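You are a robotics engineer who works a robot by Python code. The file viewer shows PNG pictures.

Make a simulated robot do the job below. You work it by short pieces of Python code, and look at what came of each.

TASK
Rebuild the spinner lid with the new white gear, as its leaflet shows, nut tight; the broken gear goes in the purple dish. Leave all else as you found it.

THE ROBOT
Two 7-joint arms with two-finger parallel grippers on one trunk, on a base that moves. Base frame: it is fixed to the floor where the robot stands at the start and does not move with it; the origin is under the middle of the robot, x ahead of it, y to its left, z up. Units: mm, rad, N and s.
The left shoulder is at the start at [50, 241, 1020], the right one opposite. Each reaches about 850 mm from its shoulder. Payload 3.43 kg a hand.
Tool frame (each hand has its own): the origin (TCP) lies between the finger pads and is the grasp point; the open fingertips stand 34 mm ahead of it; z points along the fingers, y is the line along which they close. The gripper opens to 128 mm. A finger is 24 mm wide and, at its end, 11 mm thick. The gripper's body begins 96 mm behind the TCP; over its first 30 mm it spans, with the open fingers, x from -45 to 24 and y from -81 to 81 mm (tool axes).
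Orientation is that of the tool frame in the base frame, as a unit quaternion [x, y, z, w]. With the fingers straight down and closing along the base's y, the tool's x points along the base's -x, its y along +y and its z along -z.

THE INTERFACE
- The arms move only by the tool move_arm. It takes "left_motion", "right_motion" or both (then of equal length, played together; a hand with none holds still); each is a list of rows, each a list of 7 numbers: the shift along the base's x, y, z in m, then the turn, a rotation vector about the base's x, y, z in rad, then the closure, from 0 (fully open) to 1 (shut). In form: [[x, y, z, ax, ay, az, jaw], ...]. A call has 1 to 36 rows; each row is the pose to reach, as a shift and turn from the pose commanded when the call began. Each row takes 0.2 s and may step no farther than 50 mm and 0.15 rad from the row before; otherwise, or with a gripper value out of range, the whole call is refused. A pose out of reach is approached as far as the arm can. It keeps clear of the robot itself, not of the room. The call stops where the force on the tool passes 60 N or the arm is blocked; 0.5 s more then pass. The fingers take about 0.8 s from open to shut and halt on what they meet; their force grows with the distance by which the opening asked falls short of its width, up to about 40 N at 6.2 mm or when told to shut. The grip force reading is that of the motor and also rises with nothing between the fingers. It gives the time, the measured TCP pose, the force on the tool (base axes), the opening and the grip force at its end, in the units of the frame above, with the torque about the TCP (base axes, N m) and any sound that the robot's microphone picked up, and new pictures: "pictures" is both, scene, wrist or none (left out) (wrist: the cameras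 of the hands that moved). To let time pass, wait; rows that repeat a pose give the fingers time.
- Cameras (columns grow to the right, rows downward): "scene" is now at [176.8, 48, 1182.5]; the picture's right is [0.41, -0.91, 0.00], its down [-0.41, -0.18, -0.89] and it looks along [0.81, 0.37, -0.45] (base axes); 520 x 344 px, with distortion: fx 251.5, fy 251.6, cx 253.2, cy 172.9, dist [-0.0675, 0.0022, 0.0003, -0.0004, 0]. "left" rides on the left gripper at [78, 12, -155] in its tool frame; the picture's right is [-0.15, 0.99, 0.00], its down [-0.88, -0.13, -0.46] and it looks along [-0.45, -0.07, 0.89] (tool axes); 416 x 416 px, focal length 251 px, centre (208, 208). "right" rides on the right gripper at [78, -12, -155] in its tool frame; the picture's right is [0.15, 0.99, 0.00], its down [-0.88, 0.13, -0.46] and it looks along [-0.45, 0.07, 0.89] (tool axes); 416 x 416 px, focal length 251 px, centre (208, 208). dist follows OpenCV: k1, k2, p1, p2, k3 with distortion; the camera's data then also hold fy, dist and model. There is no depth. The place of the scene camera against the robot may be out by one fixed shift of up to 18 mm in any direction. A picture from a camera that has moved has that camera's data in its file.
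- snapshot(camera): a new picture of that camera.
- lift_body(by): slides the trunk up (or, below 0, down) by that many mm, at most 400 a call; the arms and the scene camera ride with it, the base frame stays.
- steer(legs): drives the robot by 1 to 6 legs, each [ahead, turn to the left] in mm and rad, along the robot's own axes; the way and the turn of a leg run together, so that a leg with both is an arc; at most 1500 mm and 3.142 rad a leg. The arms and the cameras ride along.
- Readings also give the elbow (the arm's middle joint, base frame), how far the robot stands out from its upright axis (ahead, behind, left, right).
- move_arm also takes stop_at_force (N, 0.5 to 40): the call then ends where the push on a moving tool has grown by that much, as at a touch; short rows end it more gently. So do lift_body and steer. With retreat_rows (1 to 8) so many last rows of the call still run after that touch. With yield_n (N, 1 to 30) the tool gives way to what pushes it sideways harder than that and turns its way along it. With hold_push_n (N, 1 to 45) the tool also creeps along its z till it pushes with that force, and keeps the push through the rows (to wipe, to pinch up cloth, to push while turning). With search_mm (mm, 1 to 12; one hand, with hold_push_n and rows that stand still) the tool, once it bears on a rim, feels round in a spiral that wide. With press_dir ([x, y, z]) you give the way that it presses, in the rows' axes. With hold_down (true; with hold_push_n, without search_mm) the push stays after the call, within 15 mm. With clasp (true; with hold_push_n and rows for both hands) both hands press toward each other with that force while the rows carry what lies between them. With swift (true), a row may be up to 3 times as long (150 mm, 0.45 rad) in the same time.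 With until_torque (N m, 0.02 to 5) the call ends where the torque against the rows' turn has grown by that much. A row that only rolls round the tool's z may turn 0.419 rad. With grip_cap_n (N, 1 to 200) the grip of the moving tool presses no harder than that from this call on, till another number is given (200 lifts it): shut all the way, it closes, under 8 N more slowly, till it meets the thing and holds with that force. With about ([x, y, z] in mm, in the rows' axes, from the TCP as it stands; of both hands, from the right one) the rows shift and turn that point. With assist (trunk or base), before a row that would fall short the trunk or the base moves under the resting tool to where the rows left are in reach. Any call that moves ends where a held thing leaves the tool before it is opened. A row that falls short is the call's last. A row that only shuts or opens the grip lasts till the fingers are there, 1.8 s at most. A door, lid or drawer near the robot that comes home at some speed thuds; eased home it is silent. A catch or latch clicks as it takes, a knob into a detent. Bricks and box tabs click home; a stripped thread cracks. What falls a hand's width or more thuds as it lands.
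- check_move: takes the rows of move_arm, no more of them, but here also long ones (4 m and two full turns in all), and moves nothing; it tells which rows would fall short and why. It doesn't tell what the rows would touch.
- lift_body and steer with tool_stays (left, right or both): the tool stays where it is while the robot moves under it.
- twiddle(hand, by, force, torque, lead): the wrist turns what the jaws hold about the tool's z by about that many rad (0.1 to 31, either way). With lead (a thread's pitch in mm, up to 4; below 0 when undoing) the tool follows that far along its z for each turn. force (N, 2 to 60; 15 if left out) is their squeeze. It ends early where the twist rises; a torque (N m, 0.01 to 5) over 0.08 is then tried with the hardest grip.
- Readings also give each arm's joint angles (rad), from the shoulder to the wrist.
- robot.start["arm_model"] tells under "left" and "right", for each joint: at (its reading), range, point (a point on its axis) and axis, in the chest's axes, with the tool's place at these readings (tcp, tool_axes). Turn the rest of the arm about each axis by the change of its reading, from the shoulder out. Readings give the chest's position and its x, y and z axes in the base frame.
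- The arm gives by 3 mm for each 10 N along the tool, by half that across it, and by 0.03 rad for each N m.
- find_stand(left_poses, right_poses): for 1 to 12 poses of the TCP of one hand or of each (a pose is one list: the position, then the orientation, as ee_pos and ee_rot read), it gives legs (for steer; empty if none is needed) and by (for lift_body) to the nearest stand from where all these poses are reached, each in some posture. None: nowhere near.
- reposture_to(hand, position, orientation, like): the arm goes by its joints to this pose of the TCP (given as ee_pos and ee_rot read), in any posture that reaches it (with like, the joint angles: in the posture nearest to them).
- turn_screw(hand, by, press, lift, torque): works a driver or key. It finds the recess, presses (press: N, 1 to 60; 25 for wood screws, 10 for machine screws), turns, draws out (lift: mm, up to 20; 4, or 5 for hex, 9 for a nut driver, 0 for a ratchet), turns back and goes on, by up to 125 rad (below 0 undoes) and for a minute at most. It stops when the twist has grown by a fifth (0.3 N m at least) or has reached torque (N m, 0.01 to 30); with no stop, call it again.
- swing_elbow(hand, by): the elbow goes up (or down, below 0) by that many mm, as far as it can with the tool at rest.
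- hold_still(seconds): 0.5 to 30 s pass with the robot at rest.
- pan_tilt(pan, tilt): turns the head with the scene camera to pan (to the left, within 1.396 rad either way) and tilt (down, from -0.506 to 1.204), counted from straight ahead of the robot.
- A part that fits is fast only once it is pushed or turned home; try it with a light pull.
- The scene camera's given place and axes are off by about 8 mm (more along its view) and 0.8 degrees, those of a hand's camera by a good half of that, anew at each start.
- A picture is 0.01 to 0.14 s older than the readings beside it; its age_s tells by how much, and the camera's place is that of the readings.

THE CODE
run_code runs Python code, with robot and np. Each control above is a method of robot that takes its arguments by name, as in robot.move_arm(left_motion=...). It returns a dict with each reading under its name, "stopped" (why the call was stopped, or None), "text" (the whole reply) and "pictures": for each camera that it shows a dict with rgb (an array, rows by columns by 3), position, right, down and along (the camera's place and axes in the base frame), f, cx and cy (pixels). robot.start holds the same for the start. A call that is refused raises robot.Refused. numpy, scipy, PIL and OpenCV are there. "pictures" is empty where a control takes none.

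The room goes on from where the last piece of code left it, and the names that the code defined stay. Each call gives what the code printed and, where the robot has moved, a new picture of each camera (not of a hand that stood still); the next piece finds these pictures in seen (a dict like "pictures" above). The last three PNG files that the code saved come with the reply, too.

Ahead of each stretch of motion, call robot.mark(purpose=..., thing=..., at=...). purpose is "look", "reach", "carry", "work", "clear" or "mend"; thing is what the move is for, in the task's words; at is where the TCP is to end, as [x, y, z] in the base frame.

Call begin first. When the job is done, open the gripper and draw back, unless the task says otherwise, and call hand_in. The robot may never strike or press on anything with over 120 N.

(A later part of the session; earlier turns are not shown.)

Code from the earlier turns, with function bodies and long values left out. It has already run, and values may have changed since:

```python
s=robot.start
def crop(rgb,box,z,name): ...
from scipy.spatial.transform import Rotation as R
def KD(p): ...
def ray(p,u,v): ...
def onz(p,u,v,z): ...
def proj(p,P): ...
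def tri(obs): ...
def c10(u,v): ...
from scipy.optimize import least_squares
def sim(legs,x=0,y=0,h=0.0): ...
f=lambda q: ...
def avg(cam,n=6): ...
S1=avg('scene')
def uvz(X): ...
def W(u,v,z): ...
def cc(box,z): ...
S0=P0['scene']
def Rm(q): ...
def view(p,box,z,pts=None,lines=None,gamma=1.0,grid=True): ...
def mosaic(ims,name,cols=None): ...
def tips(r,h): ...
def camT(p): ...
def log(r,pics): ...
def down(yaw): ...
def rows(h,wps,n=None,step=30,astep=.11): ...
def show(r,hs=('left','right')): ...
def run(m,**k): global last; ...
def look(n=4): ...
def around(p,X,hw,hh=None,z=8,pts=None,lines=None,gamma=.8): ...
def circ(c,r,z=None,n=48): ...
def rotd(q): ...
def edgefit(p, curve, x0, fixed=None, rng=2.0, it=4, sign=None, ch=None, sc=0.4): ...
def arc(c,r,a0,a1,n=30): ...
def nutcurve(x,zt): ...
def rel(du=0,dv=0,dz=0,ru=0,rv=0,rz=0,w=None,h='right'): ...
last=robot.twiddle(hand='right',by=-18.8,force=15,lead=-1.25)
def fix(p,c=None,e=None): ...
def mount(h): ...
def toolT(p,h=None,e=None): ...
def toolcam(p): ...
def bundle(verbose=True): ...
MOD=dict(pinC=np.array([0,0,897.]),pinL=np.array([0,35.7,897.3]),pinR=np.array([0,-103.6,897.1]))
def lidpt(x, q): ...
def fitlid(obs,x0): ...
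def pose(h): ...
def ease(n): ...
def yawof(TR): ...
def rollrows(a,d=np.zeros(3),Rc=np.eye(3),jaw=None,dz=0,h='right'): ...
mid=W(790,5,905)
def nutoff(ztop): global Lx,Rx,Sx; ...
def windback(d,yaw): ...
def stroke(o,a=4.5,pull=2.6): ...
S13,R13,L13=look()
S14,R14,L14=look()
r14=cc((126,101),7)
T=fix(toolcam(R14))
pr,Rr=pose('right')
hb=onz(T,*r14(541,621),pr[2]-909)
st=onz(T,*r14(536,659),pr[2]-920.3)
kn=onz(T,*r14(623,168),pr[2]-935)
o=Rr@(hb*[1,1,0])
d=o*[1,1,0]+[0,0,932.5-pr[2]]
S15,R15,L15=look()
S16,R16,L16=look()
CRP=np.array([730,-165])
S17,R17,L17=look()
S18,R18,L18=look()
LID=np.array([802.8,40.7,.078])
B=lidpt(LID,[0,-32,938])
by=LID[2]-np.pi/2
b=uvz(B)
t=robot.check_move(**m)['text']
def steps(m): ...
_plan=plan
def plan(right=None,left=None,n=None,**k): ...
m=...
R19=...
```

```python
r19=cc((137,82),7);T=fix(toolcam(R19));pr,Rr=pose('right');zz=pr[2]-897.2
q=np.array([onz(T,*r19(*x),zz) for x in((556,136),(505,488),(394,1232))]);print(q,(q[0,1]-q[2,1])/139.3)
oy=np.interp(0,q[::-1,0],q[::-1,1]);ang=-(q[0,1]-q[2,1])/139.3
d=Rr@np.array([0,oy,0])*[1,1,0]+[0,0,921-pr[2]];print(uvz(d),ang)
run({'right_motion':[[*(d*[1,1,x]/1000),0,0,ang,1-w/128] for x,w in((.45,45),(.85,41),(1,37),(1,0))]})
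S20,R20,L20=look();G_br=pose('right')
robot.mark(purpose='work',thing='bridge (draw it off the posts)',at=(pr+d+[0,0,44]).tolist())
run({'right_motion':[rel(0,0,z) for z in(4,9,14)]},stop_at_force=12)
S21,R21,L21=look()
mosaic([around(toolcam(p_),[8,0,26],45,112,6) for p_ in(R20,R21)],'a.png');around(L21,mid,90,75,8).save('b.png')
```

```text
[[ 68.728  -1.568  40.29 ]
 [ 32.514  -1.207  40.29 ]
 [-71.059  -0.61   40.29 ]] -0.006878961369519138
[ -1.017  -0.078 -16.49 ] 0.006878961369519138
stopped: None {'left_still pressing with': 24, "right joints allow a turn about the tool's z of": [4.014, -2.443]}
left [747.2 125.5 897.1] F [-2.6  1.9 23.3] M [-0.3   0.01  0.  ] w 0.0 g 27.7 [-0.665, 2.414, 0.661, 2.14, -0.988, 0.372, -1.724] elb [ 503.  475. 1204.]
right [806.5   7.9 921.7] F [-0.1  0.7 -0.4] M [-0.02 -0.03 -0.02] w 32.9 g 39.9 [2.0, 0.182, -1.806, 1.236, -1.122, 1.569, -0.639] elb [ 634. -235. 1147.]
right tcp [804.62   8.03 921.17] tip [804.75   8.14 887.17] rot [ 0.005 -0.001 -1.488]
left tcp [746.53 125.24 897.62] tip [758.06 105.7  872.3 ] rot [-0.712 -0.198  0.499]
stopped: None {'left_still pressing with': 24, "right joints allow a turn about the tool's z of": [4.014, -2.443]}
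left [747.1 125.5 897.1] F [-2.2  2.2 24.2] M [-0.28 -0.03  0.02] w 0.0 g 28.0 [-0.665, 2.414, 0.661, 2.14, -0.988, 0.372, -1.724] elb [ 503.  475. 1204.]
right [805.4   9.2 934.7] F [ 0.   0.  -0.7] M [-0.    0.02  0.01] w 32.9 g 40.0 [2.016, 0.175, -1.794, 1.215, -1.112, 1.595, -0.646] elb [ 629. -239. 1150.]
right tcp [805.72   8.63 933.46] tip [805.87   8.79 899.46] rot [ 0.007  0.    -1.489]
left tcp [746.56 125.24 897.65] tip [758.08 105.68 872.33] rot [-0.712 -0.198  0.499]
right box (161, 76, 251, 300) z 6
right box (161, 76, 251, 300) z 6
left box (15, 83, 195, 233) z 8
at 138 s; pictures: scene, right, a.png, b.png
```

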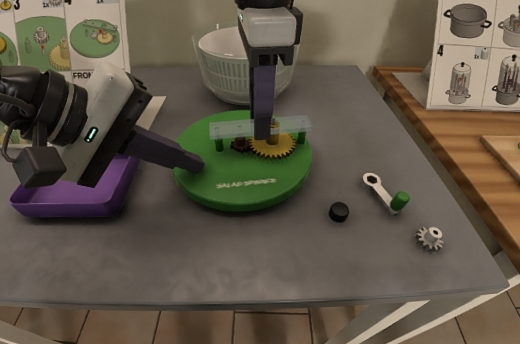

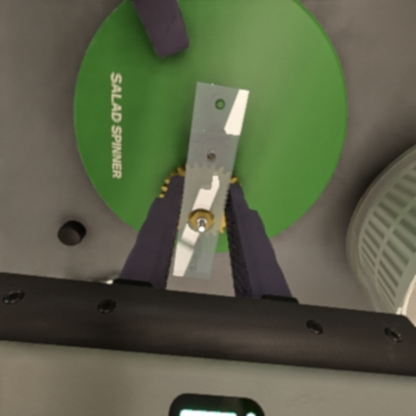

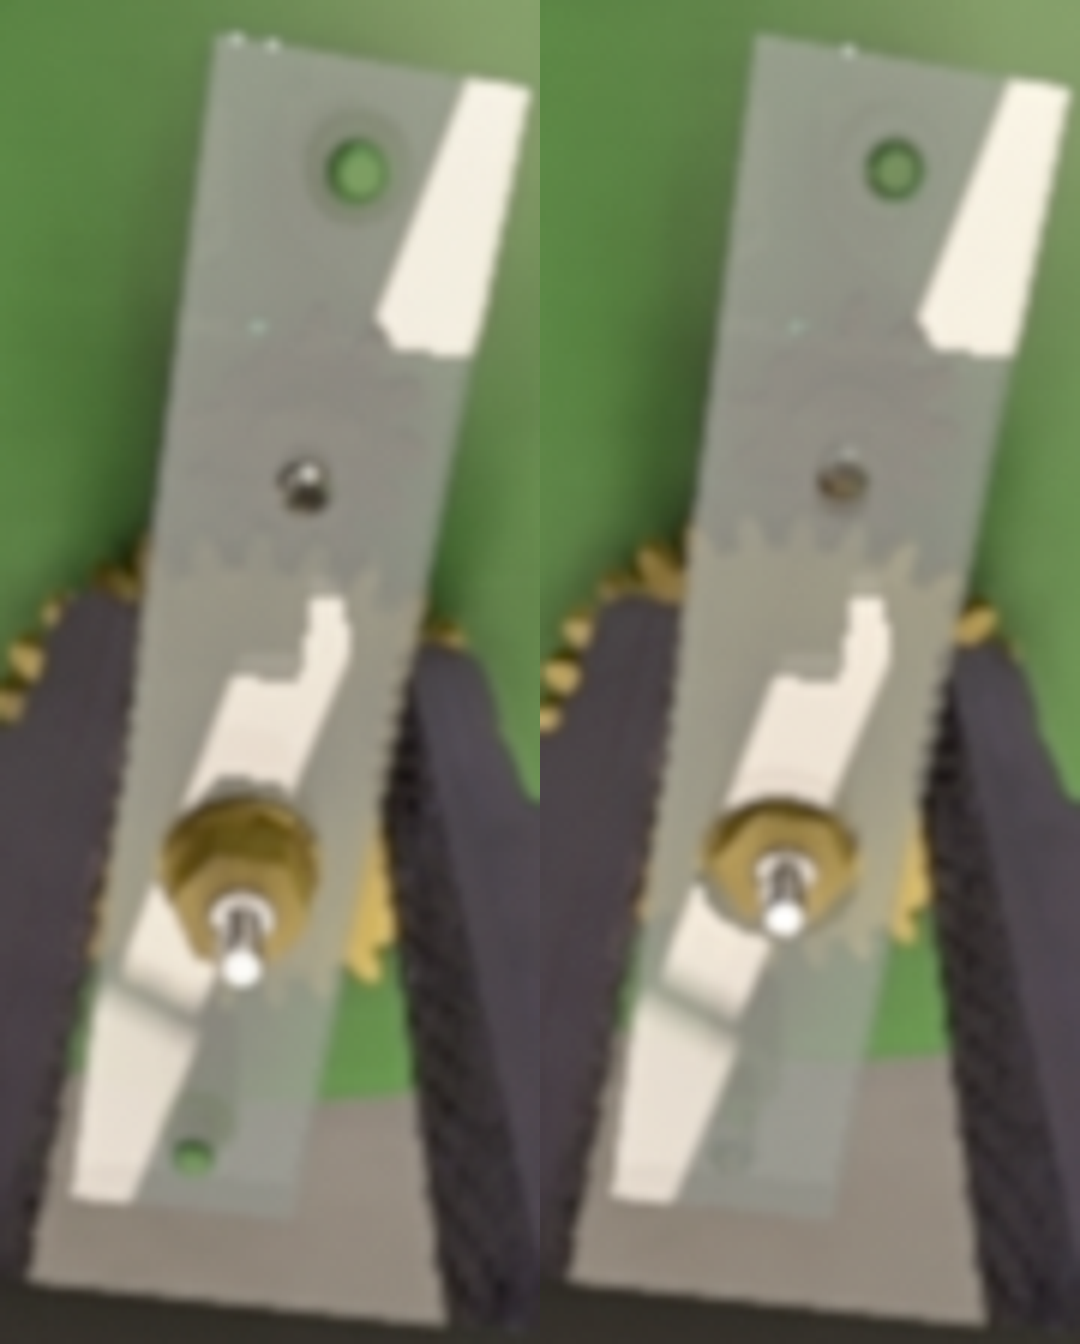

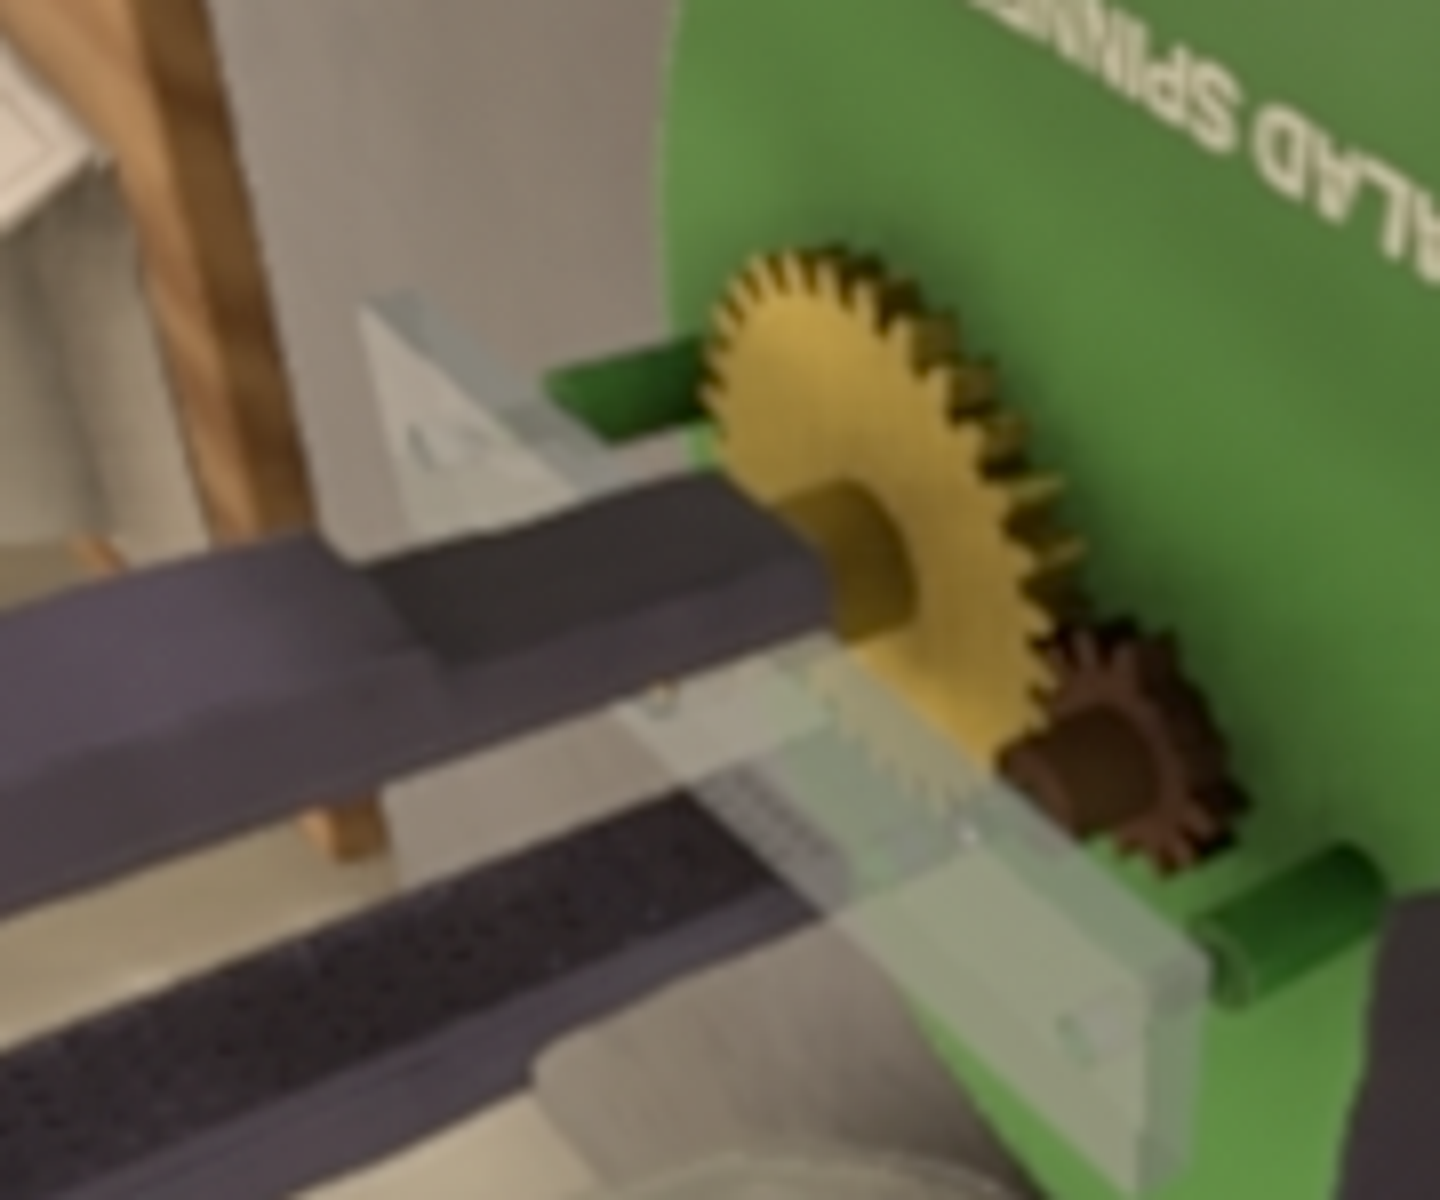

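```python
BRP=np.array([812,-177]);pr,Rr=pose('right');by=yawof(Rr)
robot.mark(purpose='carry',thing='bridge',at=W(*BRP,873).tolist())
run(plan(right=[(pr+[0,0,15],None,None),(pr+[0,0,30],None,None),(W(807,-40,976),None,None),(W(812,-160,955),None,None),(W(*BRP,910),None,None),(W(*BRP,881),None,None)]))
run({'right_motion':[rel(0,0,-z) for z in np.arange(2.5,16,2.5)]},stop_at_force=2.5)
S22,R22,L22=look();P_br=pose('right')
mosaic([around(toolcam(p_),[8,0,26],45,112,6) for p_ in(R20,R22)],'a.png');around(L22,mid,90,75,8).save('b.png')
around(S22,W(800,10,885),65,45,12).save('c.png')
```

```text
stopped: None {'left_still pressing with': 24, "right joints allow a turn about the tool's z of": [4.014, -2.094]}
left [747.1 125.5 897.1] F [-1.7  2.3 22.9] M [-0.28 -0.02  0.  ] w 0.0 g 28.1 [-0.665, 2.412, 0.663, 2.14, -0.986, 0.374, -1.726] elb [ 503.  475. 1204.]
right [ 811.3 -176.4  882.3] F [ 0.2  1.  -1.6] M [-0.02 -0.    0.01] w 32.9 g 40.1 [1.967, 0.667, -1.862, 1.499, -1.258, 1.557, -0.857] elb [ 590. -376. 1114.]
stopped: stopped in row 6 (right hand): the force on the tool changed by as much as was asked; the commanded pose now lies on the row's line, as far along as the tool got {'left_still pressing with': 24, "right joints allow a turn about the tool's z of": [4.014, -2.094], 'stopped in row 6 (right hand)': "the force on the tool changed by as much as was asked; the commanded pose now lies on the row's line, as far along as the tool got"}
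left [747.1 125.5 897.1] F [-2.1  2.6 22.9] M [-0.28 -0.   -0.02] w 0.0 g 27.4 [-0.663, 2.412, 0.663, 2.14, -0.986, 0.374, -1.726] elb [ 502.  479. 1199.]
right [ 811.1 -177.3  874.4] F [1.  0.4 0.2] M [-0.02 -0.03 -0.03] w 32.9 g 39.8 [1.969, 0.667, -1.888, 1.504, -1.257, 1.532, -0.86] elb [ 590. -376. 1114.]
right tcp [ 812.43 -178.47  874.06] tip [ 812.49 -178.41  840.06] rot [ 0.003 -0.    -1.488]
left tcp [746.58 125.28 897.67] tip [758.11 105.72 872.36] rot [-0.712 -0.198  0.499]
right box (161, 76, 251, 300) z 6
right box (161, 76, 251, 300) z 6
left box (16, 83, 196, 233) z 8
scene box (194, 93, 324, 183) z 12
at 143 s; pictures: scene, right, a.png, b.png, c.png
```

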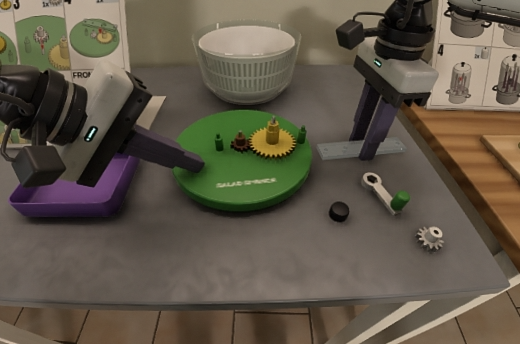

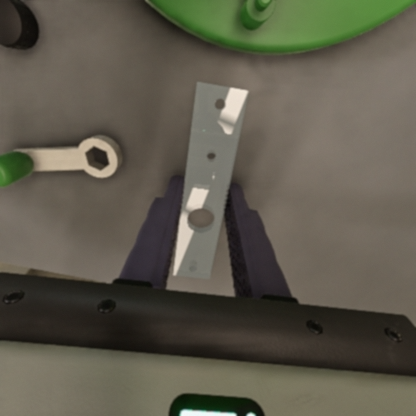

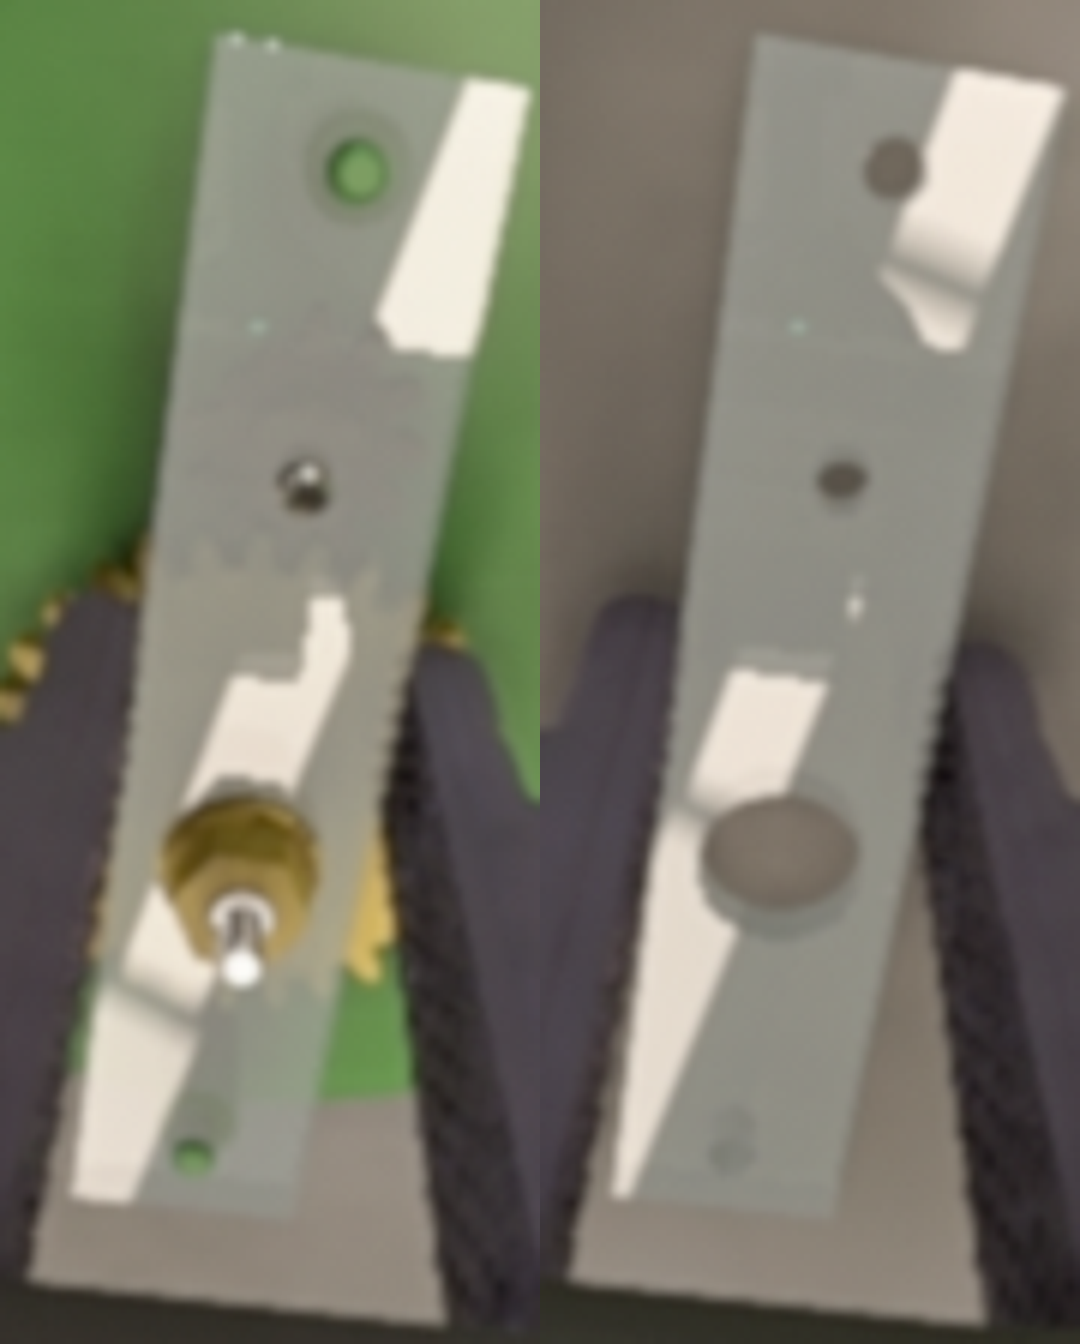

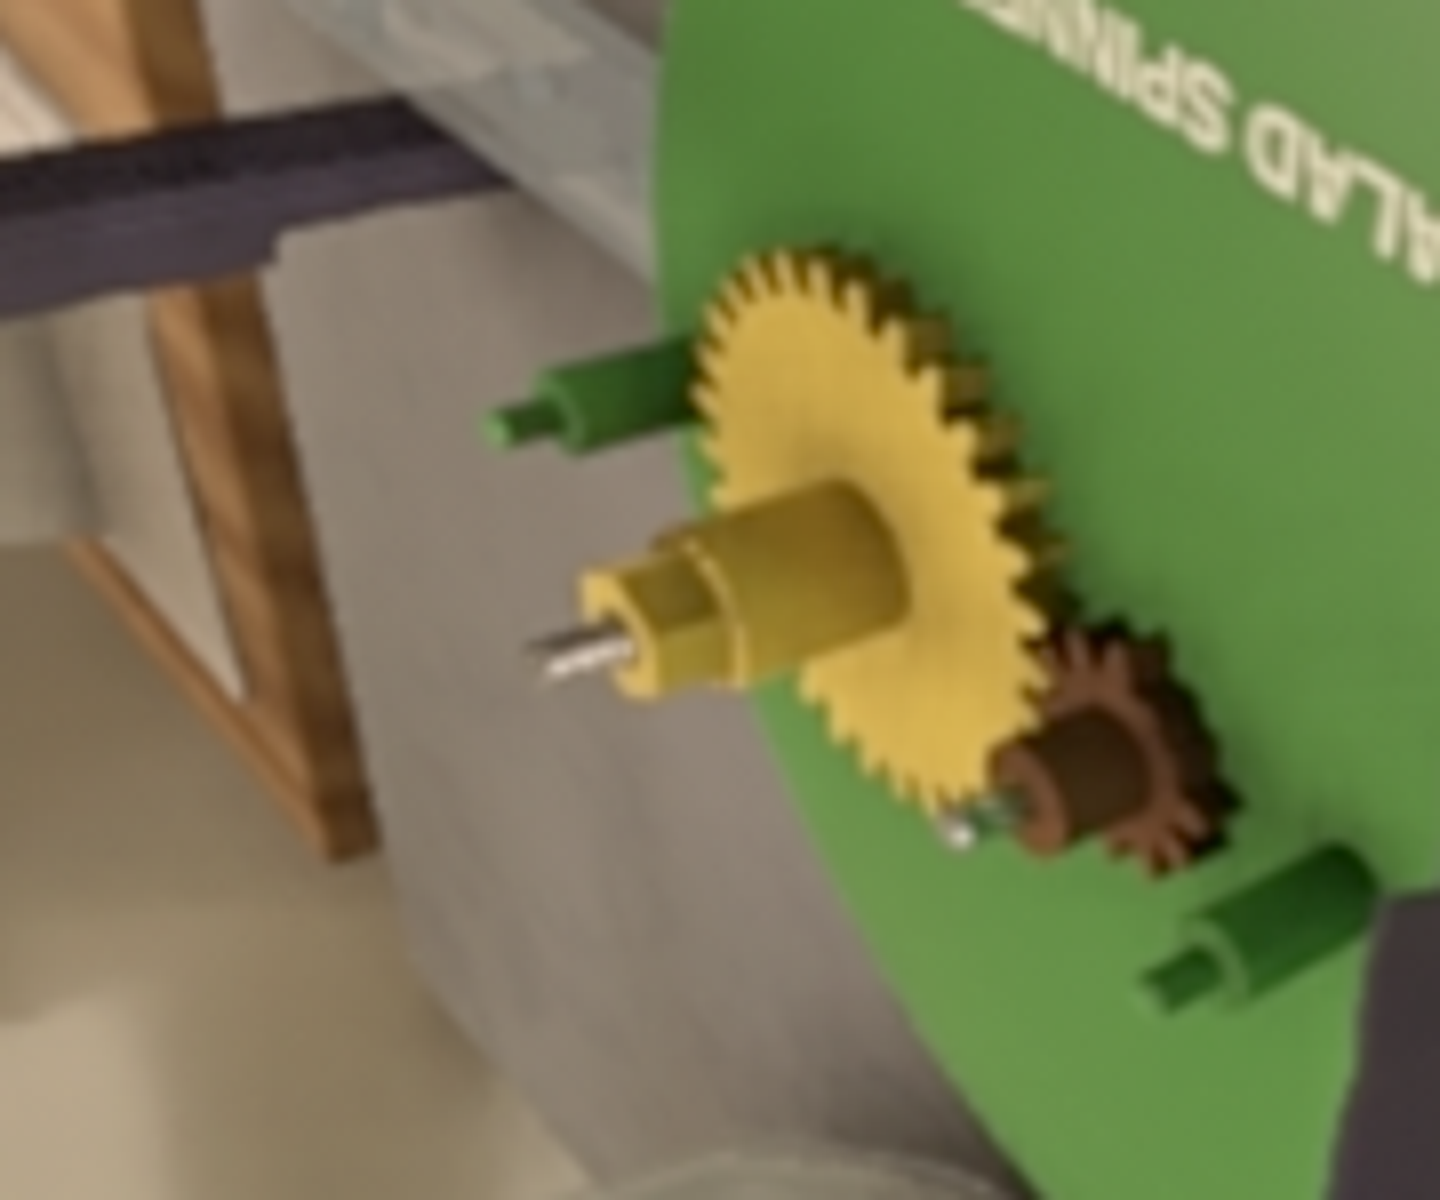

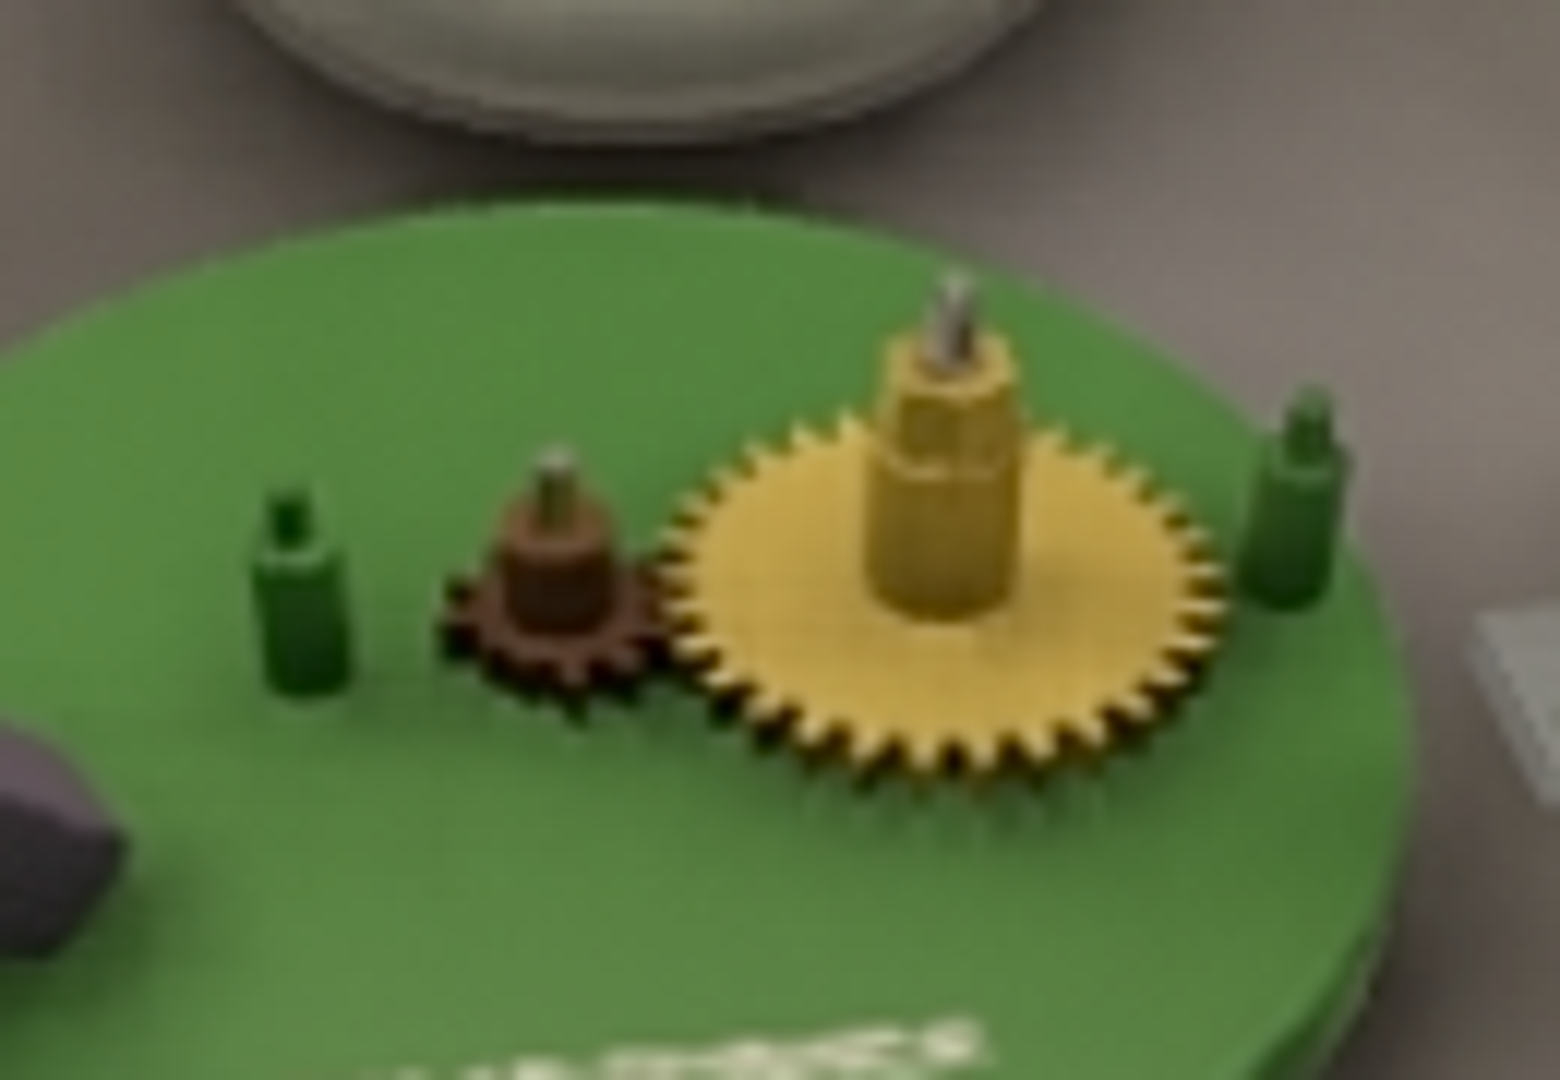

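```python
ZT=840
WG,e=tri([(fix(R13),36,105),(fix(R18),218,13),(fix(S22),436.5,230)]);wg=uvz(WG);print(wg,e)
l22=cc((16,83),8);s22=cc((194,93),12)
print('brown hub top',[uvz(x) if i==0 else x for i,x in enumerate(tri([(fix(L22),*l22(1028,797)),(fix(S22),*s22(554,518))]))])
LID=fitlid([('pinL',L22,*l22(1152,993)),('pinC',L22,*l22(955,826)),('pinR',L22,*l22(496,428)),('pinL',S22,*s22(284,482)),('pinC',S22,*s22(553,458)),('pinR',S22,*s22(1313,393))],LID)
C=lidpt(LID,[0,0,935]);c=uvz(C)
robot.mark(purpose='clear',thing='bridge',at=W(*BRP,875).tolist())
run({'right_motion':[rel(0,0,1,w=46)]})
S23,R23,L23=look()
pl,Rl=pose('left');pr,Rr=pose('right')
m=plan(right=[(pr+[0,0,35],None,46),(W(730,-195,955),down(-.75),38),(W(wg[0]+8,wg[1],945),down(0),32),(W(wg[0],wg[1],901),down(0),32)],
       left=[(pl+[0,0,22],None,0),(W(765,115,955),R.from_rotvec(.5*R.from_matrix(down(.5)@Rl.T).as_rotvec()).as_matrix()@Rl,20),(W(c[0]-3,c[1]+5,957),down(.5),28),(C,down(.5),28)],astep=.13)
t=robot.check_move(**m)['text'];print(t);steps(m)
if t.startswith('every'):
    robot.mark(purpose='reach',thing='broken gear (left hand) and new white gear (right hand)',at=(C-[0,0,24]).tolist())
    run(m)
    S24,R24,L24=look()
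    pts=np.array([lidpt(LID,q) for q in list(MOD.values())+[[0,-52.5,920.3]]])
    around(L24,lidpt(LID,[0,-30,885]),95,70,8,pts).save('a.png');around(R24,WG,40,40,14,[WG]).save('b.png')
```

```text
[ 625.306 -205.856  863.454] [1.600976120147569, 1.7791179766423375, 1.539734110395834]
brown hub top [array([802.125,  41.31 , 888.506]), [1.279990114818155, 1.2799901148181578]]
lid [802.754  40.111   0.081] res [-0.1  0.8  0.2  0.4 -0.2  0.7  0.5  1.2  0.7  1.3  0.7  1. ]
stopped: None {'left_still pressing with': 24, "right joints allow a turn about the tool's z of": [4.014, -2.094]}
left [747.2 125.5 897.1] F [-1.9  1.7 23.9] M [-0.32  0.   -0.01] w 0.0 g 27.7 [-0.665, 2.412, 0.663, 2.14, -0.986, 0.374, -1.726] elb [ 503.  479. 1204.]
right [ 811.4 -178.   876.1] F [-0.2 -0.  -0.4] M [ 0.    0.04 -0.01] w 45.9 g 0.0 [1.97, 0.668, -1.887, 1.506, -1.257, 1.532, -0.859] elb [ 590. -376. 1114.]
right tcp [ 812.36 -177.69  875.45] tip [ 812.41 -177.73  841.45] rot [ 0.    -0.002 -1.488]
left tcp [746.57 125.28 897.66] tip [758.1  105.73 872.34] rot [-0.712 -0.198  0.499]
left hand would fall short: row 11, 12, 13, 14, 15, 16, 17, 18, 19, 20 (row 11: joint 2 at its end (1 is at the shoulder); short by 4.0 mm and 0.035 rad; another posture of the arm reaches the last pose; with assist the robot looks for a place from which the rows are in reach)
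left_motion 20 0.0158937163163023 0.07655683926378232
right_motion 20 0.01862654034721723 0.14238338600345335
at 143 s; pictures: scene, right
```

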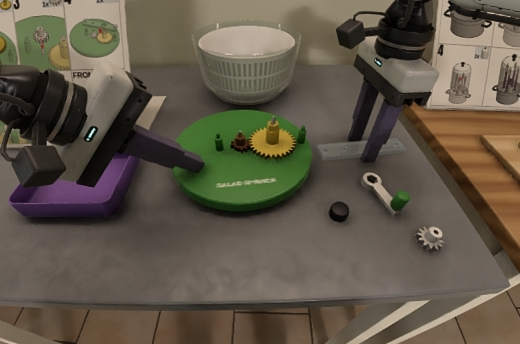

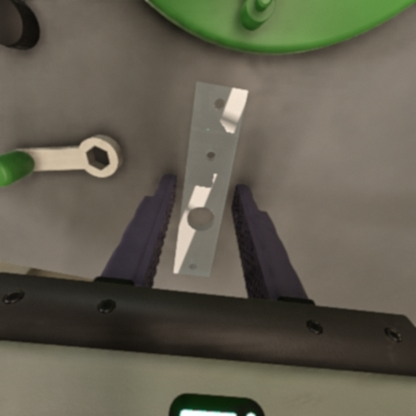

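```python
AM=s['arm_model']
def fk(h,q,r=None):
    r=r or last;a=AM[h];Rr=np.eye(3);t=np.zeros(3);pts=[]
    for i in range(7):
        P=np.array(a['point'][i]);ax=np.array(a['axis'][i]);Ri=R.from_rotvec(ax/np.linalg.norm(ax)*(q[i]-a['at'][i])).as_matrix()
        pts.append(Rr@P+t);t=Rr@(P-Ri@P)+t;Rr=Rr@Ri
    Cc=np.array(r['chest axes']).T;cp=np.array(r['chest position'])
    return cp+Cc@(Rr@a['tcp']+t),Cc@Rr@np.array(a['tool_axes']).T,[cp+Cc@x for x in pts]
def ik(h,P,Rt,q0):
    rg=np.array(AM[h]['range']);q0=np.array(q0,float)
    def f(q):
        p,Rq,_=fk(h,q);return np.r_[p-P,300*R.from_matrix(Rq@Rt.T).as_rotvec(),.5*(q-q0)]
    return least_squares(f,q0,bounds=(rg[:,0]+.05,rg[:,1]-.05)).x
ql=np.array(last['left_joint angles']);print(uvz(fk('left',ql)[0]),uvz(fk('right',last['right_joint angles'])[0]))
for st,en in [((735,135,975),(c[0],c[1],990)),((700,150,985),(760,80,990))]:
    qa=ik('left',W(*st),Rl,ql);qb=ik('left',W(*en),down(.5),[1.9,.2,-1.6,1.25,-1.25,1.7,-1.6]);print(qa,qb)
    for x in np.linspace(0,1,9):
        p,Rq,J=fk('left',qa+(qb-qa)*x)
        print(round(x,2),'tip',uvz(p+34*Rq[:,2]).round(),'body',uvz(p+Rq@[-45,90,-100]).round(),uvz(p+Rq@[-45,-90,-100]).round(),'cam',uvz(p+Rq@[95,0,-155]).round(),'wrist',uvz(J[5]).round(),'elb',uvz(J[3]).round())
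# leaflet and dish
for n,(u,v) in dict(leafR=(266,238),leafL=(128,186),dFL=(159,271),dFR=(235,300),dBR=(267,256)).items(): print(n,uvz(onz(fix(S1),u,v,840)).round())
print('leaf top',uvz(tri([(fix(S1),303,87),(fix(S0),199.5,74.5)])[0]))
```

```text
[746.31  127.258 896.394] [ 812.013 -176.651  874.2  ]
[-0.529  2.326  0.784  2.102 -0.837  0.622 -1.767] [ 1.99   0.026 -1.571  0.977 -1.221  1.811 -1.659]
0.0 tip [747. 115. 950.] body [707. 273. 990.] [ 773.  157. 1110.] cam [ 600.  177. 1090.] wrist [ 655.  271. 1151.] elb [ 465.  497. 1206.]
0.12 tip [ 806.  276. 1007.] body [ 711.  413. 1026.] [ 805.  342. 1161.] cam [ 638.  296. 1134.] wrist [ 652.  410. 1184.] elb [ 389.  552. 1162.]
0.25 tip [ 814.  389. 1004.] body [692. 503. 999.] [ 802.  485. 1141.] cam [ 648.  401. 1134.] wrist [ 638.  523. 1158.] elb [ 353.  584. 1082.]
0.38 tip [823. 410. 958.] body [697. 519. 938.] [ 820.  536. 1069.] cam [ 669.  451. 1097.] wrist [ 657.  575. 1093.] elb [372. 588. 997.]
0.5 tip [844. 342. 916.] body [734. 466. 891.] [ 873.  481. 1005.] cam [ 716.  427. 1061.] wrist [ 722.  550. 1037.] elb [438. 564. 940.]
0.62 tip [852. 224. 904.] body [779. 374. 887.] [926. 348. 988.] cam [ 765.  339. 1058.] wrist [ 803.  455. 1033.] elb [526. 514. 932.]
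0.75 tip [833. 112. 910.] body [808. 277. 925.] [ 940.  190. 1012.] cam [ 784.  215. 1088.] wrist [ 855.  318. 1083.] elb [603. 444. 977.]
0.88 tip [808.  49. 921.] body [816. 199. 995.] [ 918.   60. 1047.] cam [ 762.   92. 1123.] wrist [ 853.  171. 1157.] elb [ 641.  360. 1059.]
1.0 tip [803.  40. 956.] body [ 799.  141. 1090.] [ 885.  -17. 1090.] cam [ 719.   -5. 1145.] wrist [ 803.   40. 1226.] elb [ 626.  271. 1148.]
[-0.403  2.229  0.745  2.209 -0.846  0.674 -1.73 ] [ 2.012  0.235 -1.547  1.324 -1.176  1.791 -1.513]
0.0 tip [712. 130. 960.] body [ 672.  288. 1000.] [ 738.  172. 1120.] cam [ 565.  192. 1100.] wrist [ 620.  286. 1161.] elb [ 432.  517. 1200.]
0.12 tip [ 758.  248. 1003.] body [ 673.  391. 1022.] [ 766.  315. 1156.] cam [ 596.  280. 1134.] wrist [ 619.  393. 1182.] elb [ 371.  561. 1150.]
0.25 tip [ 771.  324. 1006.] body [ 665.  453. 1003.] [ 773.  419. 1143.] cam [ 610.  356. 1139.] wrist [ 616.  478. 1164.] elb [ 349.  585. 1077.]
0.38 tip [781. 334. 982.] body [674. 462. 965.] [ 795.  454. 1098.] cam [ 632.  393. 1120.] wrist [ 639.  517. 1121.] elb [ 372.  588. 1005.]
0.5 tip [792. 283. 958.] body [702. 423. 938.] [ 835.  411. 1059.] cam [ 669.  376. 1103.] wrist [ 693.  498. 1089.] elb [432. 570. 958.]
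0.62 tip [791. 199. 948.] body [735. 356. 938.] [ 870.  309. 1048.] cam [ 704.  311. 1105.] wrist [ 755.  424. 1092.] elb [511. 532. 954.]
0.75 tip [774. 120. 944.] body [757. 285. 967.] [ 877.  186. 1058.] cam [ 717.  215. 1123.] wrist [ 794.  314. 1130.] elb [581. 477. 994.]
0.88 tip [758.  77. 940.] body [ 764.  225. 1019.] [ 861.   83. 1072.] cam [ 703.  115. 1141.] wrist [ 793.  192. 1182.] elb [ 621.  410. 1067.]
1.0 tip [760.  80. 956.] body [ 756.  181. 1090.] [ 843.   23. 1090.] cam [ 677.   34. 1145.] wrist [ 760.   80. 1226.] elb [ 619.  335. 1153.]
leafR [841. 233. 840.]
leafL [882. 657. 840.]
dFL [691. 370. 840.]
dFR [695. 225. 840.]
dBR [797. 213. 840.]
leaf top [1002.977  220.715 1101.434]
at 143 s; pictures: none, as the robot has not moved
```

```python
pl,Rl=pose('left');pr,Rr=pose('right')
m=plan(right=[(pr+[0,0,35],None,46),(W(730,-195,955),down(-.75),38),(W(wg[0]+8,wg[1],945),down(0),32),(W(wg[0],wg[1],901),down(0),32)],
       left=[(pl+[0,0,25],None,0),(W(700,150,985),None,28)],astep=.13)
t=robot.check_move(**m)['text'];print(t)
if t.startswith('every'):
    robot.mark(purpose='reach',thing='new white gear',at=W(wg[0],wg[1],885).tolist())
    run(m)
    ql=np.array(last['left_joint angles']);ok=True
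    for x in np.linspace(0,1,11):
        p,Rq,J=fk('left',ql+(qb-ql)*x)
        Q=np.array([uvz(p+Rq@t_) for t_ in([0,0,34],[-45,90,-100],[-45,-90,-100],[24,90,-100],[95,0,-155])])
        cl=((850+(Q[:,2]-840)*.6-Q[:,0])*.86)[Q[:,1]>190];print(round(x,1),Q[0].round(),Q[:,2].min().round(),cl.min().round() if len(cl) else None,uvz(J[3]).round())
        ok&=Q[:,2].min()>915 and (len(cl)==0 or cl.min()>55)
    print(ok)
```

```text
every row is in reach
stopped: None {"left joints allow a turn about the tool's z of": [1.396, -5.236], "right joints allow a turn about the tool's z of": [5.061, -1.047]}
left [698.1 151.  971.6] F [-0.1 -0.2 -1.1] M [-0.01 -0.02 -0.02] w 28.8 g 0.0 [-0.447, 2.215, 0.775, 2.222, -0.906, 0.702, -1.686] elb [ 442.  521. 1194.]
right [ 626.1 -204.5  899.9] F [0.6 0.1 0.3] M [ 0.02 -0.01  0.02] w 32.2 g 0.1 [2.032, 1.107, -1.651, 2.25, -1.199, 1.702, -1.967] elb [ 494. -471. 1092.]
0.0 [709. 133. 946.] 946.0 233.0 [ 440.  520. 1193.]
0.1 [752. 229. 982.] 982.0 158.0 [ 387.  555. 1158.]
0.2 [767. 303. 994.] 994.0 151.0 [ 356.  578. 1104.]
0.3 [774. 338. 984.] 981.0 140.0 [ 355.  589. 1044.]
0.4 [783. 330. 964.] 951.0 122.0 [383. 586. 990.]
0.5 [792. 284. 947.] 931.0 105.0 [433. 569. 955.]
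0.6 [793. 217. 940.] 931.0 89.0 [496. 540. 948.]
0.7 [783. 149. 939.] 939.0 81.0 [557. 500. 970.]
0.8 [767.  97. 938.] 938.0 149.0 [ 603.  450. 1018.]
0.9 [757.  74. 939.] 939.0 171.0 [ 626.  395. 1083.]
1.0 [761.  80. 956.] 956.0 None [ 620.  335. 1153.]
True
at 149 s; pictures: scene, right, left
```

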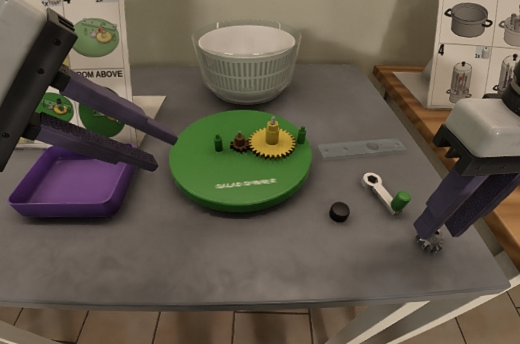

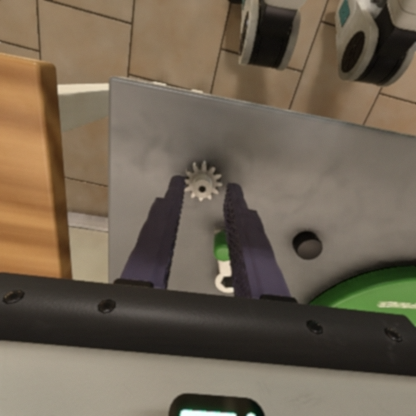

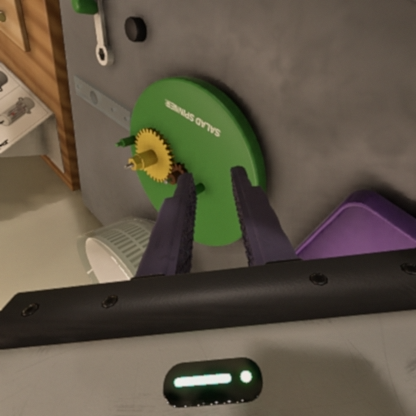

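```python
robot.mark(purpose='reach',thing='broken gear',at=(C-[0,0,24]).tolist())
last=robot.reposture_to(hand='left',position=W(760,80,990).tolist(),orientation=R.from_matrix(down(.5)).as_quat().tolist(),like=qb.tolist());show(last)
m=plan(left=[(W(c[0]-3,c[1]+3,965),down(.5),28),(C,down(.5),28)])
t=robot.check_move(**m)['text'];print(t)
if t.startswith('every') and last['stopped'] is None:
    run(m)
    S24,R24,L24=look()
    pts=np.array([lidpt(LID,q) for q in list(MOD.values())+[[0,-52.5,920.3]]])
    around(L24,lidpt(LID,[0,-30,885]),95,70,8,pts).save('a.png');around(R24,WG,40,40,14,[WG]).save('b.png')
```

```text
Traceback (most recent call last):
  File "code38", line 3, in <module>
    last=robot.reposture_to(hand='left',position=W(760,80,990).tolist(),orientation=R.from_matrix(down(.5)).as_quat().tolist(),like=qb.tolist());show(last)
Refused: it found no way there; nothing moved
at 149 s; pictures: scene
```

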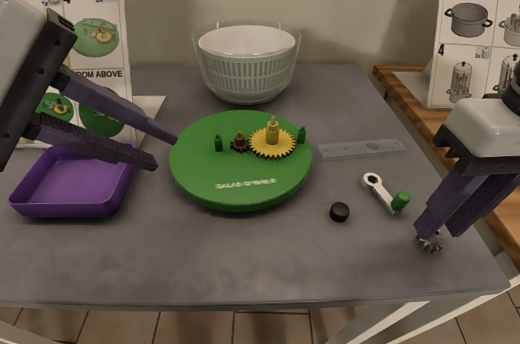

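```python
ql=np.array(last['left_joint angles']);p0=fk('left',ql)[0]
def pathstat(qb):
    p1=fk('left',qb)[0];dev=0;zm=1e9;cm=1e9;L=0;pp=p0;tz=1e9
    for x in np.linspace(0,1,21):
        p,Rq,J=fk('left',ql+(qb-ql)*x);t_=np.clip((p-p0)@(p1-p0)/((p1-p0)@(p1-p0)),0,1);dev=max(dev,np.linalg.norm(p-p0-t_*(p1-p0)));L+=np.linalg.norm(p-pp);pp=p;tz=min(tz,p[2])
        Q=np.array([uvz(p+Rq@t_) for t_ in([0,0,34],[-45,90,-100],[-45,-90,-100],[24,90,-100],[95,0,-155])])
        zm=min(zm,Q[:,2].min());cl=((850+(Q[:,2]-840)*.6-Q[:,0])*.86)[Q[:,1]>190];cm=min([cm,*cl])
    return np.array([dev,L,tz,zm,cm]).round()
for en in[(720,130,975),(700,160,975),(660,160,975),(740,110,980),(680,120,975)]:
    for q0 in([1.9,.3,-1.5,1.5,-1.2,1.7,-1.5],[1.6,.7,-1.3,1.7,-1.5,1.9,-1.4],[2.3,.8,-1.8,1.7,-.9,1.6,-1.4]):
        q=ik('left',W(*en),down(.5),q0);print(en,q.round(2),uvz(fk('left',q)[2][3]).round(),pathstat(q))
```

```text
(720, 130, 975) [ 1.98  0.45 -1.5   1.63 -1.18  1.79 -1.41] [ 606.  399. 1138.] [190. 434. 961. 931. 129.]
(720, 130, 975) [ 1.8   0.42 -1.25  1.63 -1.32  1.96 -1.35] [ 625.  390. 1093.] [197. 451. 947. 922. 121.]
(720, 130, 975) [ 2.22  0.43 -1.81  1.63 -0.99  1.59 -1.51] [ 577.  394. 1193.] [181. 443. 965. 933. 139.]
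(700, 160, 975) [ 1.99  0.56 -1.48  1.76 -1.15  1.8  -1.39] [ 591.  430. 1135.] [171. 385. 962. 931. 153.]
(700, 160, 975) [ 1.81  0.53 -1.25  1.76 -1.27  1.96 -1.33] [ 611.  422. 1092.] [177. 396. 951. 924. 146.]
(700, 160, 975) [ 2.25  0.54 -1.81  1.76 -0.99  1.6  -1.5 ] [ 560.  425. 1190.] [163. 402. 966. 934. 161.]
(660, 160, 975) [ 2.02  0.6  -1.46  1.9  -1.09  1.78 -1.28] [ 582.  441. 1139.] [160. 351. 969. 937. 170.]
(660, 160, 975) [ 1.8   0.56 -1.2   1.9  -1.2   1.96 -1.2 ] [ 606.  430. 1091.] [164. 355. 960. 931. 170.]
(660, 160, 975) [ 2.29  0.59 -1.78  1.9  -0.95  1.58 -1.4 ] [ 546.  438. 1196.] [156. 381. 971. 938. 170.]
(740, 110, 980) [ 1.98  0.36 -1.51  1.51 -1.19  1.8  -1.45] [ 615.  373. 1142.] [202. 482. 959. 933. 108.]
(740, 110, 980) [ 1.81  0.33 -1.27  1.51 -1.35  1.96 -1.4 ] [ 632.  365. 1099.] [211. 504. 945. 921. 100.]
(740, 110, 980) [ 2.2   0.34 -1.81  1.51 -0.99  1.61 -1.55] [ 587.  368. 1193.] [192. 481. 966. 935. 117.]
(680, 120, 975) [ 2.01  0.46 -1.48  1.77 -1.12  1.77 -1.28] [ 601.  402. 1144.] [170. 401. 970. 938. 158.]
(680, 120, 975) [ 1.79  0.42 -1.21  1.77 -1.26  1.96 -1.2 ] [ 625.  391. 1092.] [177. 415. 957. 931. 148.]
(680, 120, 975) [ 2.26  0.45 -1.78  1.77 -0.95  1.56 -1.4 ] [ 567.  399. 1201.] [165. 425. 972. 938. 167.]
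at 149 s; pictures: none, as the robot has not moved
```

```python
qb=ik('left',W(690,125,975),down(.5),[1.9,.3,-1.5,1.5,-1.2,1.7,-1.5]);print(pathstat(qb))
robot.mark(purpose='reach',thing='broken gear',at=(C-[0,0,24]).tolist())
last=robot.reposture_to(hand='left',position=W(690,125,975).tolist(),orientation=R.from_matrix(down(.5)).as_quat().tolist(),like=qb.tolist());show(last)
m=plan(left=[(W(c[0]-8,c[1]+6,960),down(.5),28),(C,down(.5),28)])
t=robot.check_move(**m)['text'];print(t)
if t.startswith('every') and last['stopped'] is None:
    run(m)
    S24,R24,L24=look()
    pts=np.array([lidpt(LID,q) for q in list(MOD.values())+[[0,-52.5,920.3]]])
    around(L24,lidpt(LID,[0,-30,885]),95,70,8,pts).save('a.png');around(R24,WG,40,40,14,[WG]).save('b.png')
```

```text
[175. 406. 968. 936. 152.]
Traceback (most recent call last):
  File "code40", line 4, in <module>
    last=robot.reposture_to(hand='left',position=W(690,125,975).tolist(),orientation=R.from_matrix(down(.5)).as_quat().tolist(),like=qb.tolist());show(last)
Refused: it found no way there; nothing moved
at 149 s; pictures: scene
```

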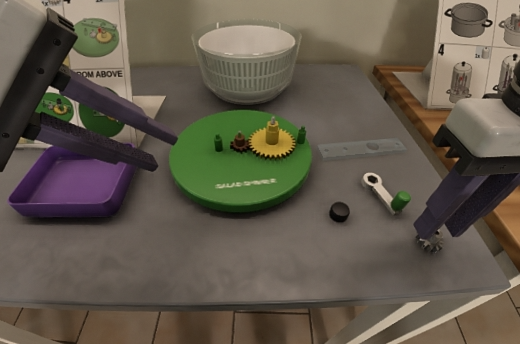

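```python
done=False
for en,Rt in[((740,100,1010),down(.5)),((700,160,1000),down(.5)),((660,160,1000),down(.5)),((700,150,975),Rl),((700,150,1010),Rl),((680,220,1010),down(.3)),((640,250,1020),down(0))]:
    for q0 in([1.9,.3,-1.5,1.5,-1.2,1.7,-1.5],[2.3,.8,-1.8,1.7,-.9,1.6,-1.4]):
        q=ik('left',W(*en),Rt,q0);st=pathstat(q)
        if st[3]<920 or st[4]<80: print('skip',en,st);continue
        try:
            last=robot.reposture_to(hand='left',position=W(*en).tolist(),orientation=R.from_matrix(Rt).as_quat().tolist(),like=q.tolist());done=True;print('ok',en,q,st);show(last);break
        except robot.Refused as ex: print(en,q.round(2),st,ex)
    if done: break
```

```text
(740, 100, 1010) [ 2.03  0.31 -1.48  1.42 -1.16  1.85 -1.47] [210. 507. 972. 946. 109.] it found no way there; nothing moved
(740, 100, 1010) [ 2.23  0.3  -1.78  1.42 -0.95  1.67 -1.57] [199. 498. 972. 946. 117.] it found no way there; nothing moved
(700, 160, 1000) [ 2.03  0.54 -1.46  1.7  -1.12  1.85 -1.41] [174. 393. 972. 946. 158.] it found no way there; nothing moved
(700, 160, 1000) [ 2.28  0.53 -1.79  1.7  -0.95  1.66 -1.52] [165. 401. 972. 946. 164.] it found no way there; nothing moved
(660, 160, 1000) [ 2.06  0.59 -1.44  1.85 -1.05  1.83 -1.3 ] [163. 356. 972. 946. 170.] it found no way there; nothing moved
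(660, 160, 1000) [ 2.33  0.58 -1.76  1.85 -0.91  1.64 -1.43] [158. 377. 972. 946. 170.] it found no way there; nothing moved
ok (700, 150, 975) [ 1.785  1.084 -1.318  2.229 -1.328  1.129 -1.41 ] [152. 311. 972. 946. 167.]
stopped: None {}
left [699.9 150.1 974.8] F [-0.5  0.2 -0.7] M [ 0.02 -0.02 -0.01] w 28.8 g 0.0 [1.724, 1.082, -1.248, 2.234, -1.346, 1.154, -1.401] elb [ 500.  543. 1054.]
right [ 623.6 -203.8  900. ] F [-0.8  0.2  0.5] M [-0.01  0.01  0.  ] w 32.2 g 0.1 [2.053, 1.105, -1.67, 2.251, -1.192, 1.695, -1.969] elb [ 491. -467. 1095.]
at 153 s; pictures: scene, left
```

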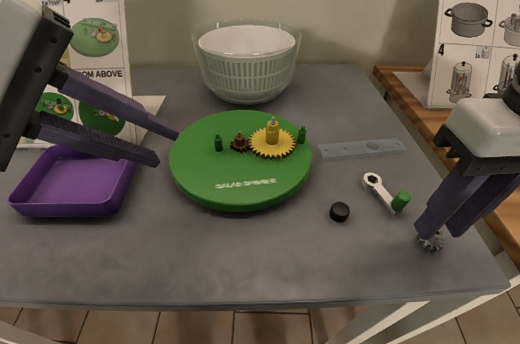

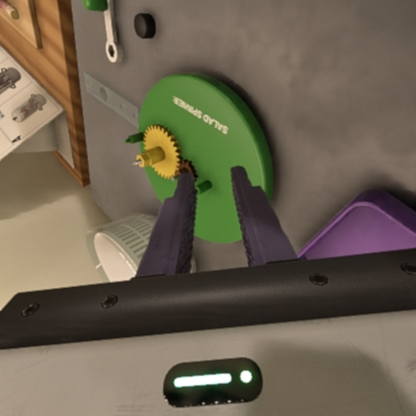

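```python
m=plan(left=[(W(c[0]-10,c[1]+10,965),down(.5),28),(C,down(.5),28)])
t=robot.check_move(**m)['text'];print(t)
if t.startswith('every'):
    robot.mark(purpose='reach',thing='broken gear',at=(C-[0,0,24]).tolist())
    run(m)
    S24,R24,L24=look()
    pts=np.array([lidpt(LID,q) for q in list(MOD.values())+[[0,-52.5,920.3]]])
    around(L24,lidpt(LID,[0,-30,885]),95,70,8,pts).save('a.png');around(R24,WG,40,40,14,[WG]).save('b.png')
```

```text
every row is in reach
stopped: None {"left joints allow a turn about the tool's z of": [1.396, -4.712]}
left [801.3  38.6 934.5] F [ 0.3 -0.2  0. ] M [-0.   -0.03  0.01] w 28.8 g 0.1 [1.873, 0.077, -1.548, 1.121, -1.316, 1.745, -1.585] elb [ 640.  286. 1113.]
right [ 623.6 -203.8  900.1] F [ 0.4 -0.6 -0.1] M [ 0.01 -0.    0.04] w 32.2 g 0.1 [2.054, 1.105, -1.67, 2.251, -1.19, 1.695, -1.969] elb [ 493. -471. 1091.]
right tcp [ 624.85 -204.5   899.66] tip [ 624.73 -204.58  865.66] rot [-0.003  0.003 -0.005]
left tcp [800.69  39.96 933.07] tip [800.6   40.12 899.07] rot [0.005 0.002 0.498]
left box (83, 100, 273, 240) z 8
right box (162, 152, 242, 232) z 14
at 156 s; pictures: scene, left, a.png, b.png
```

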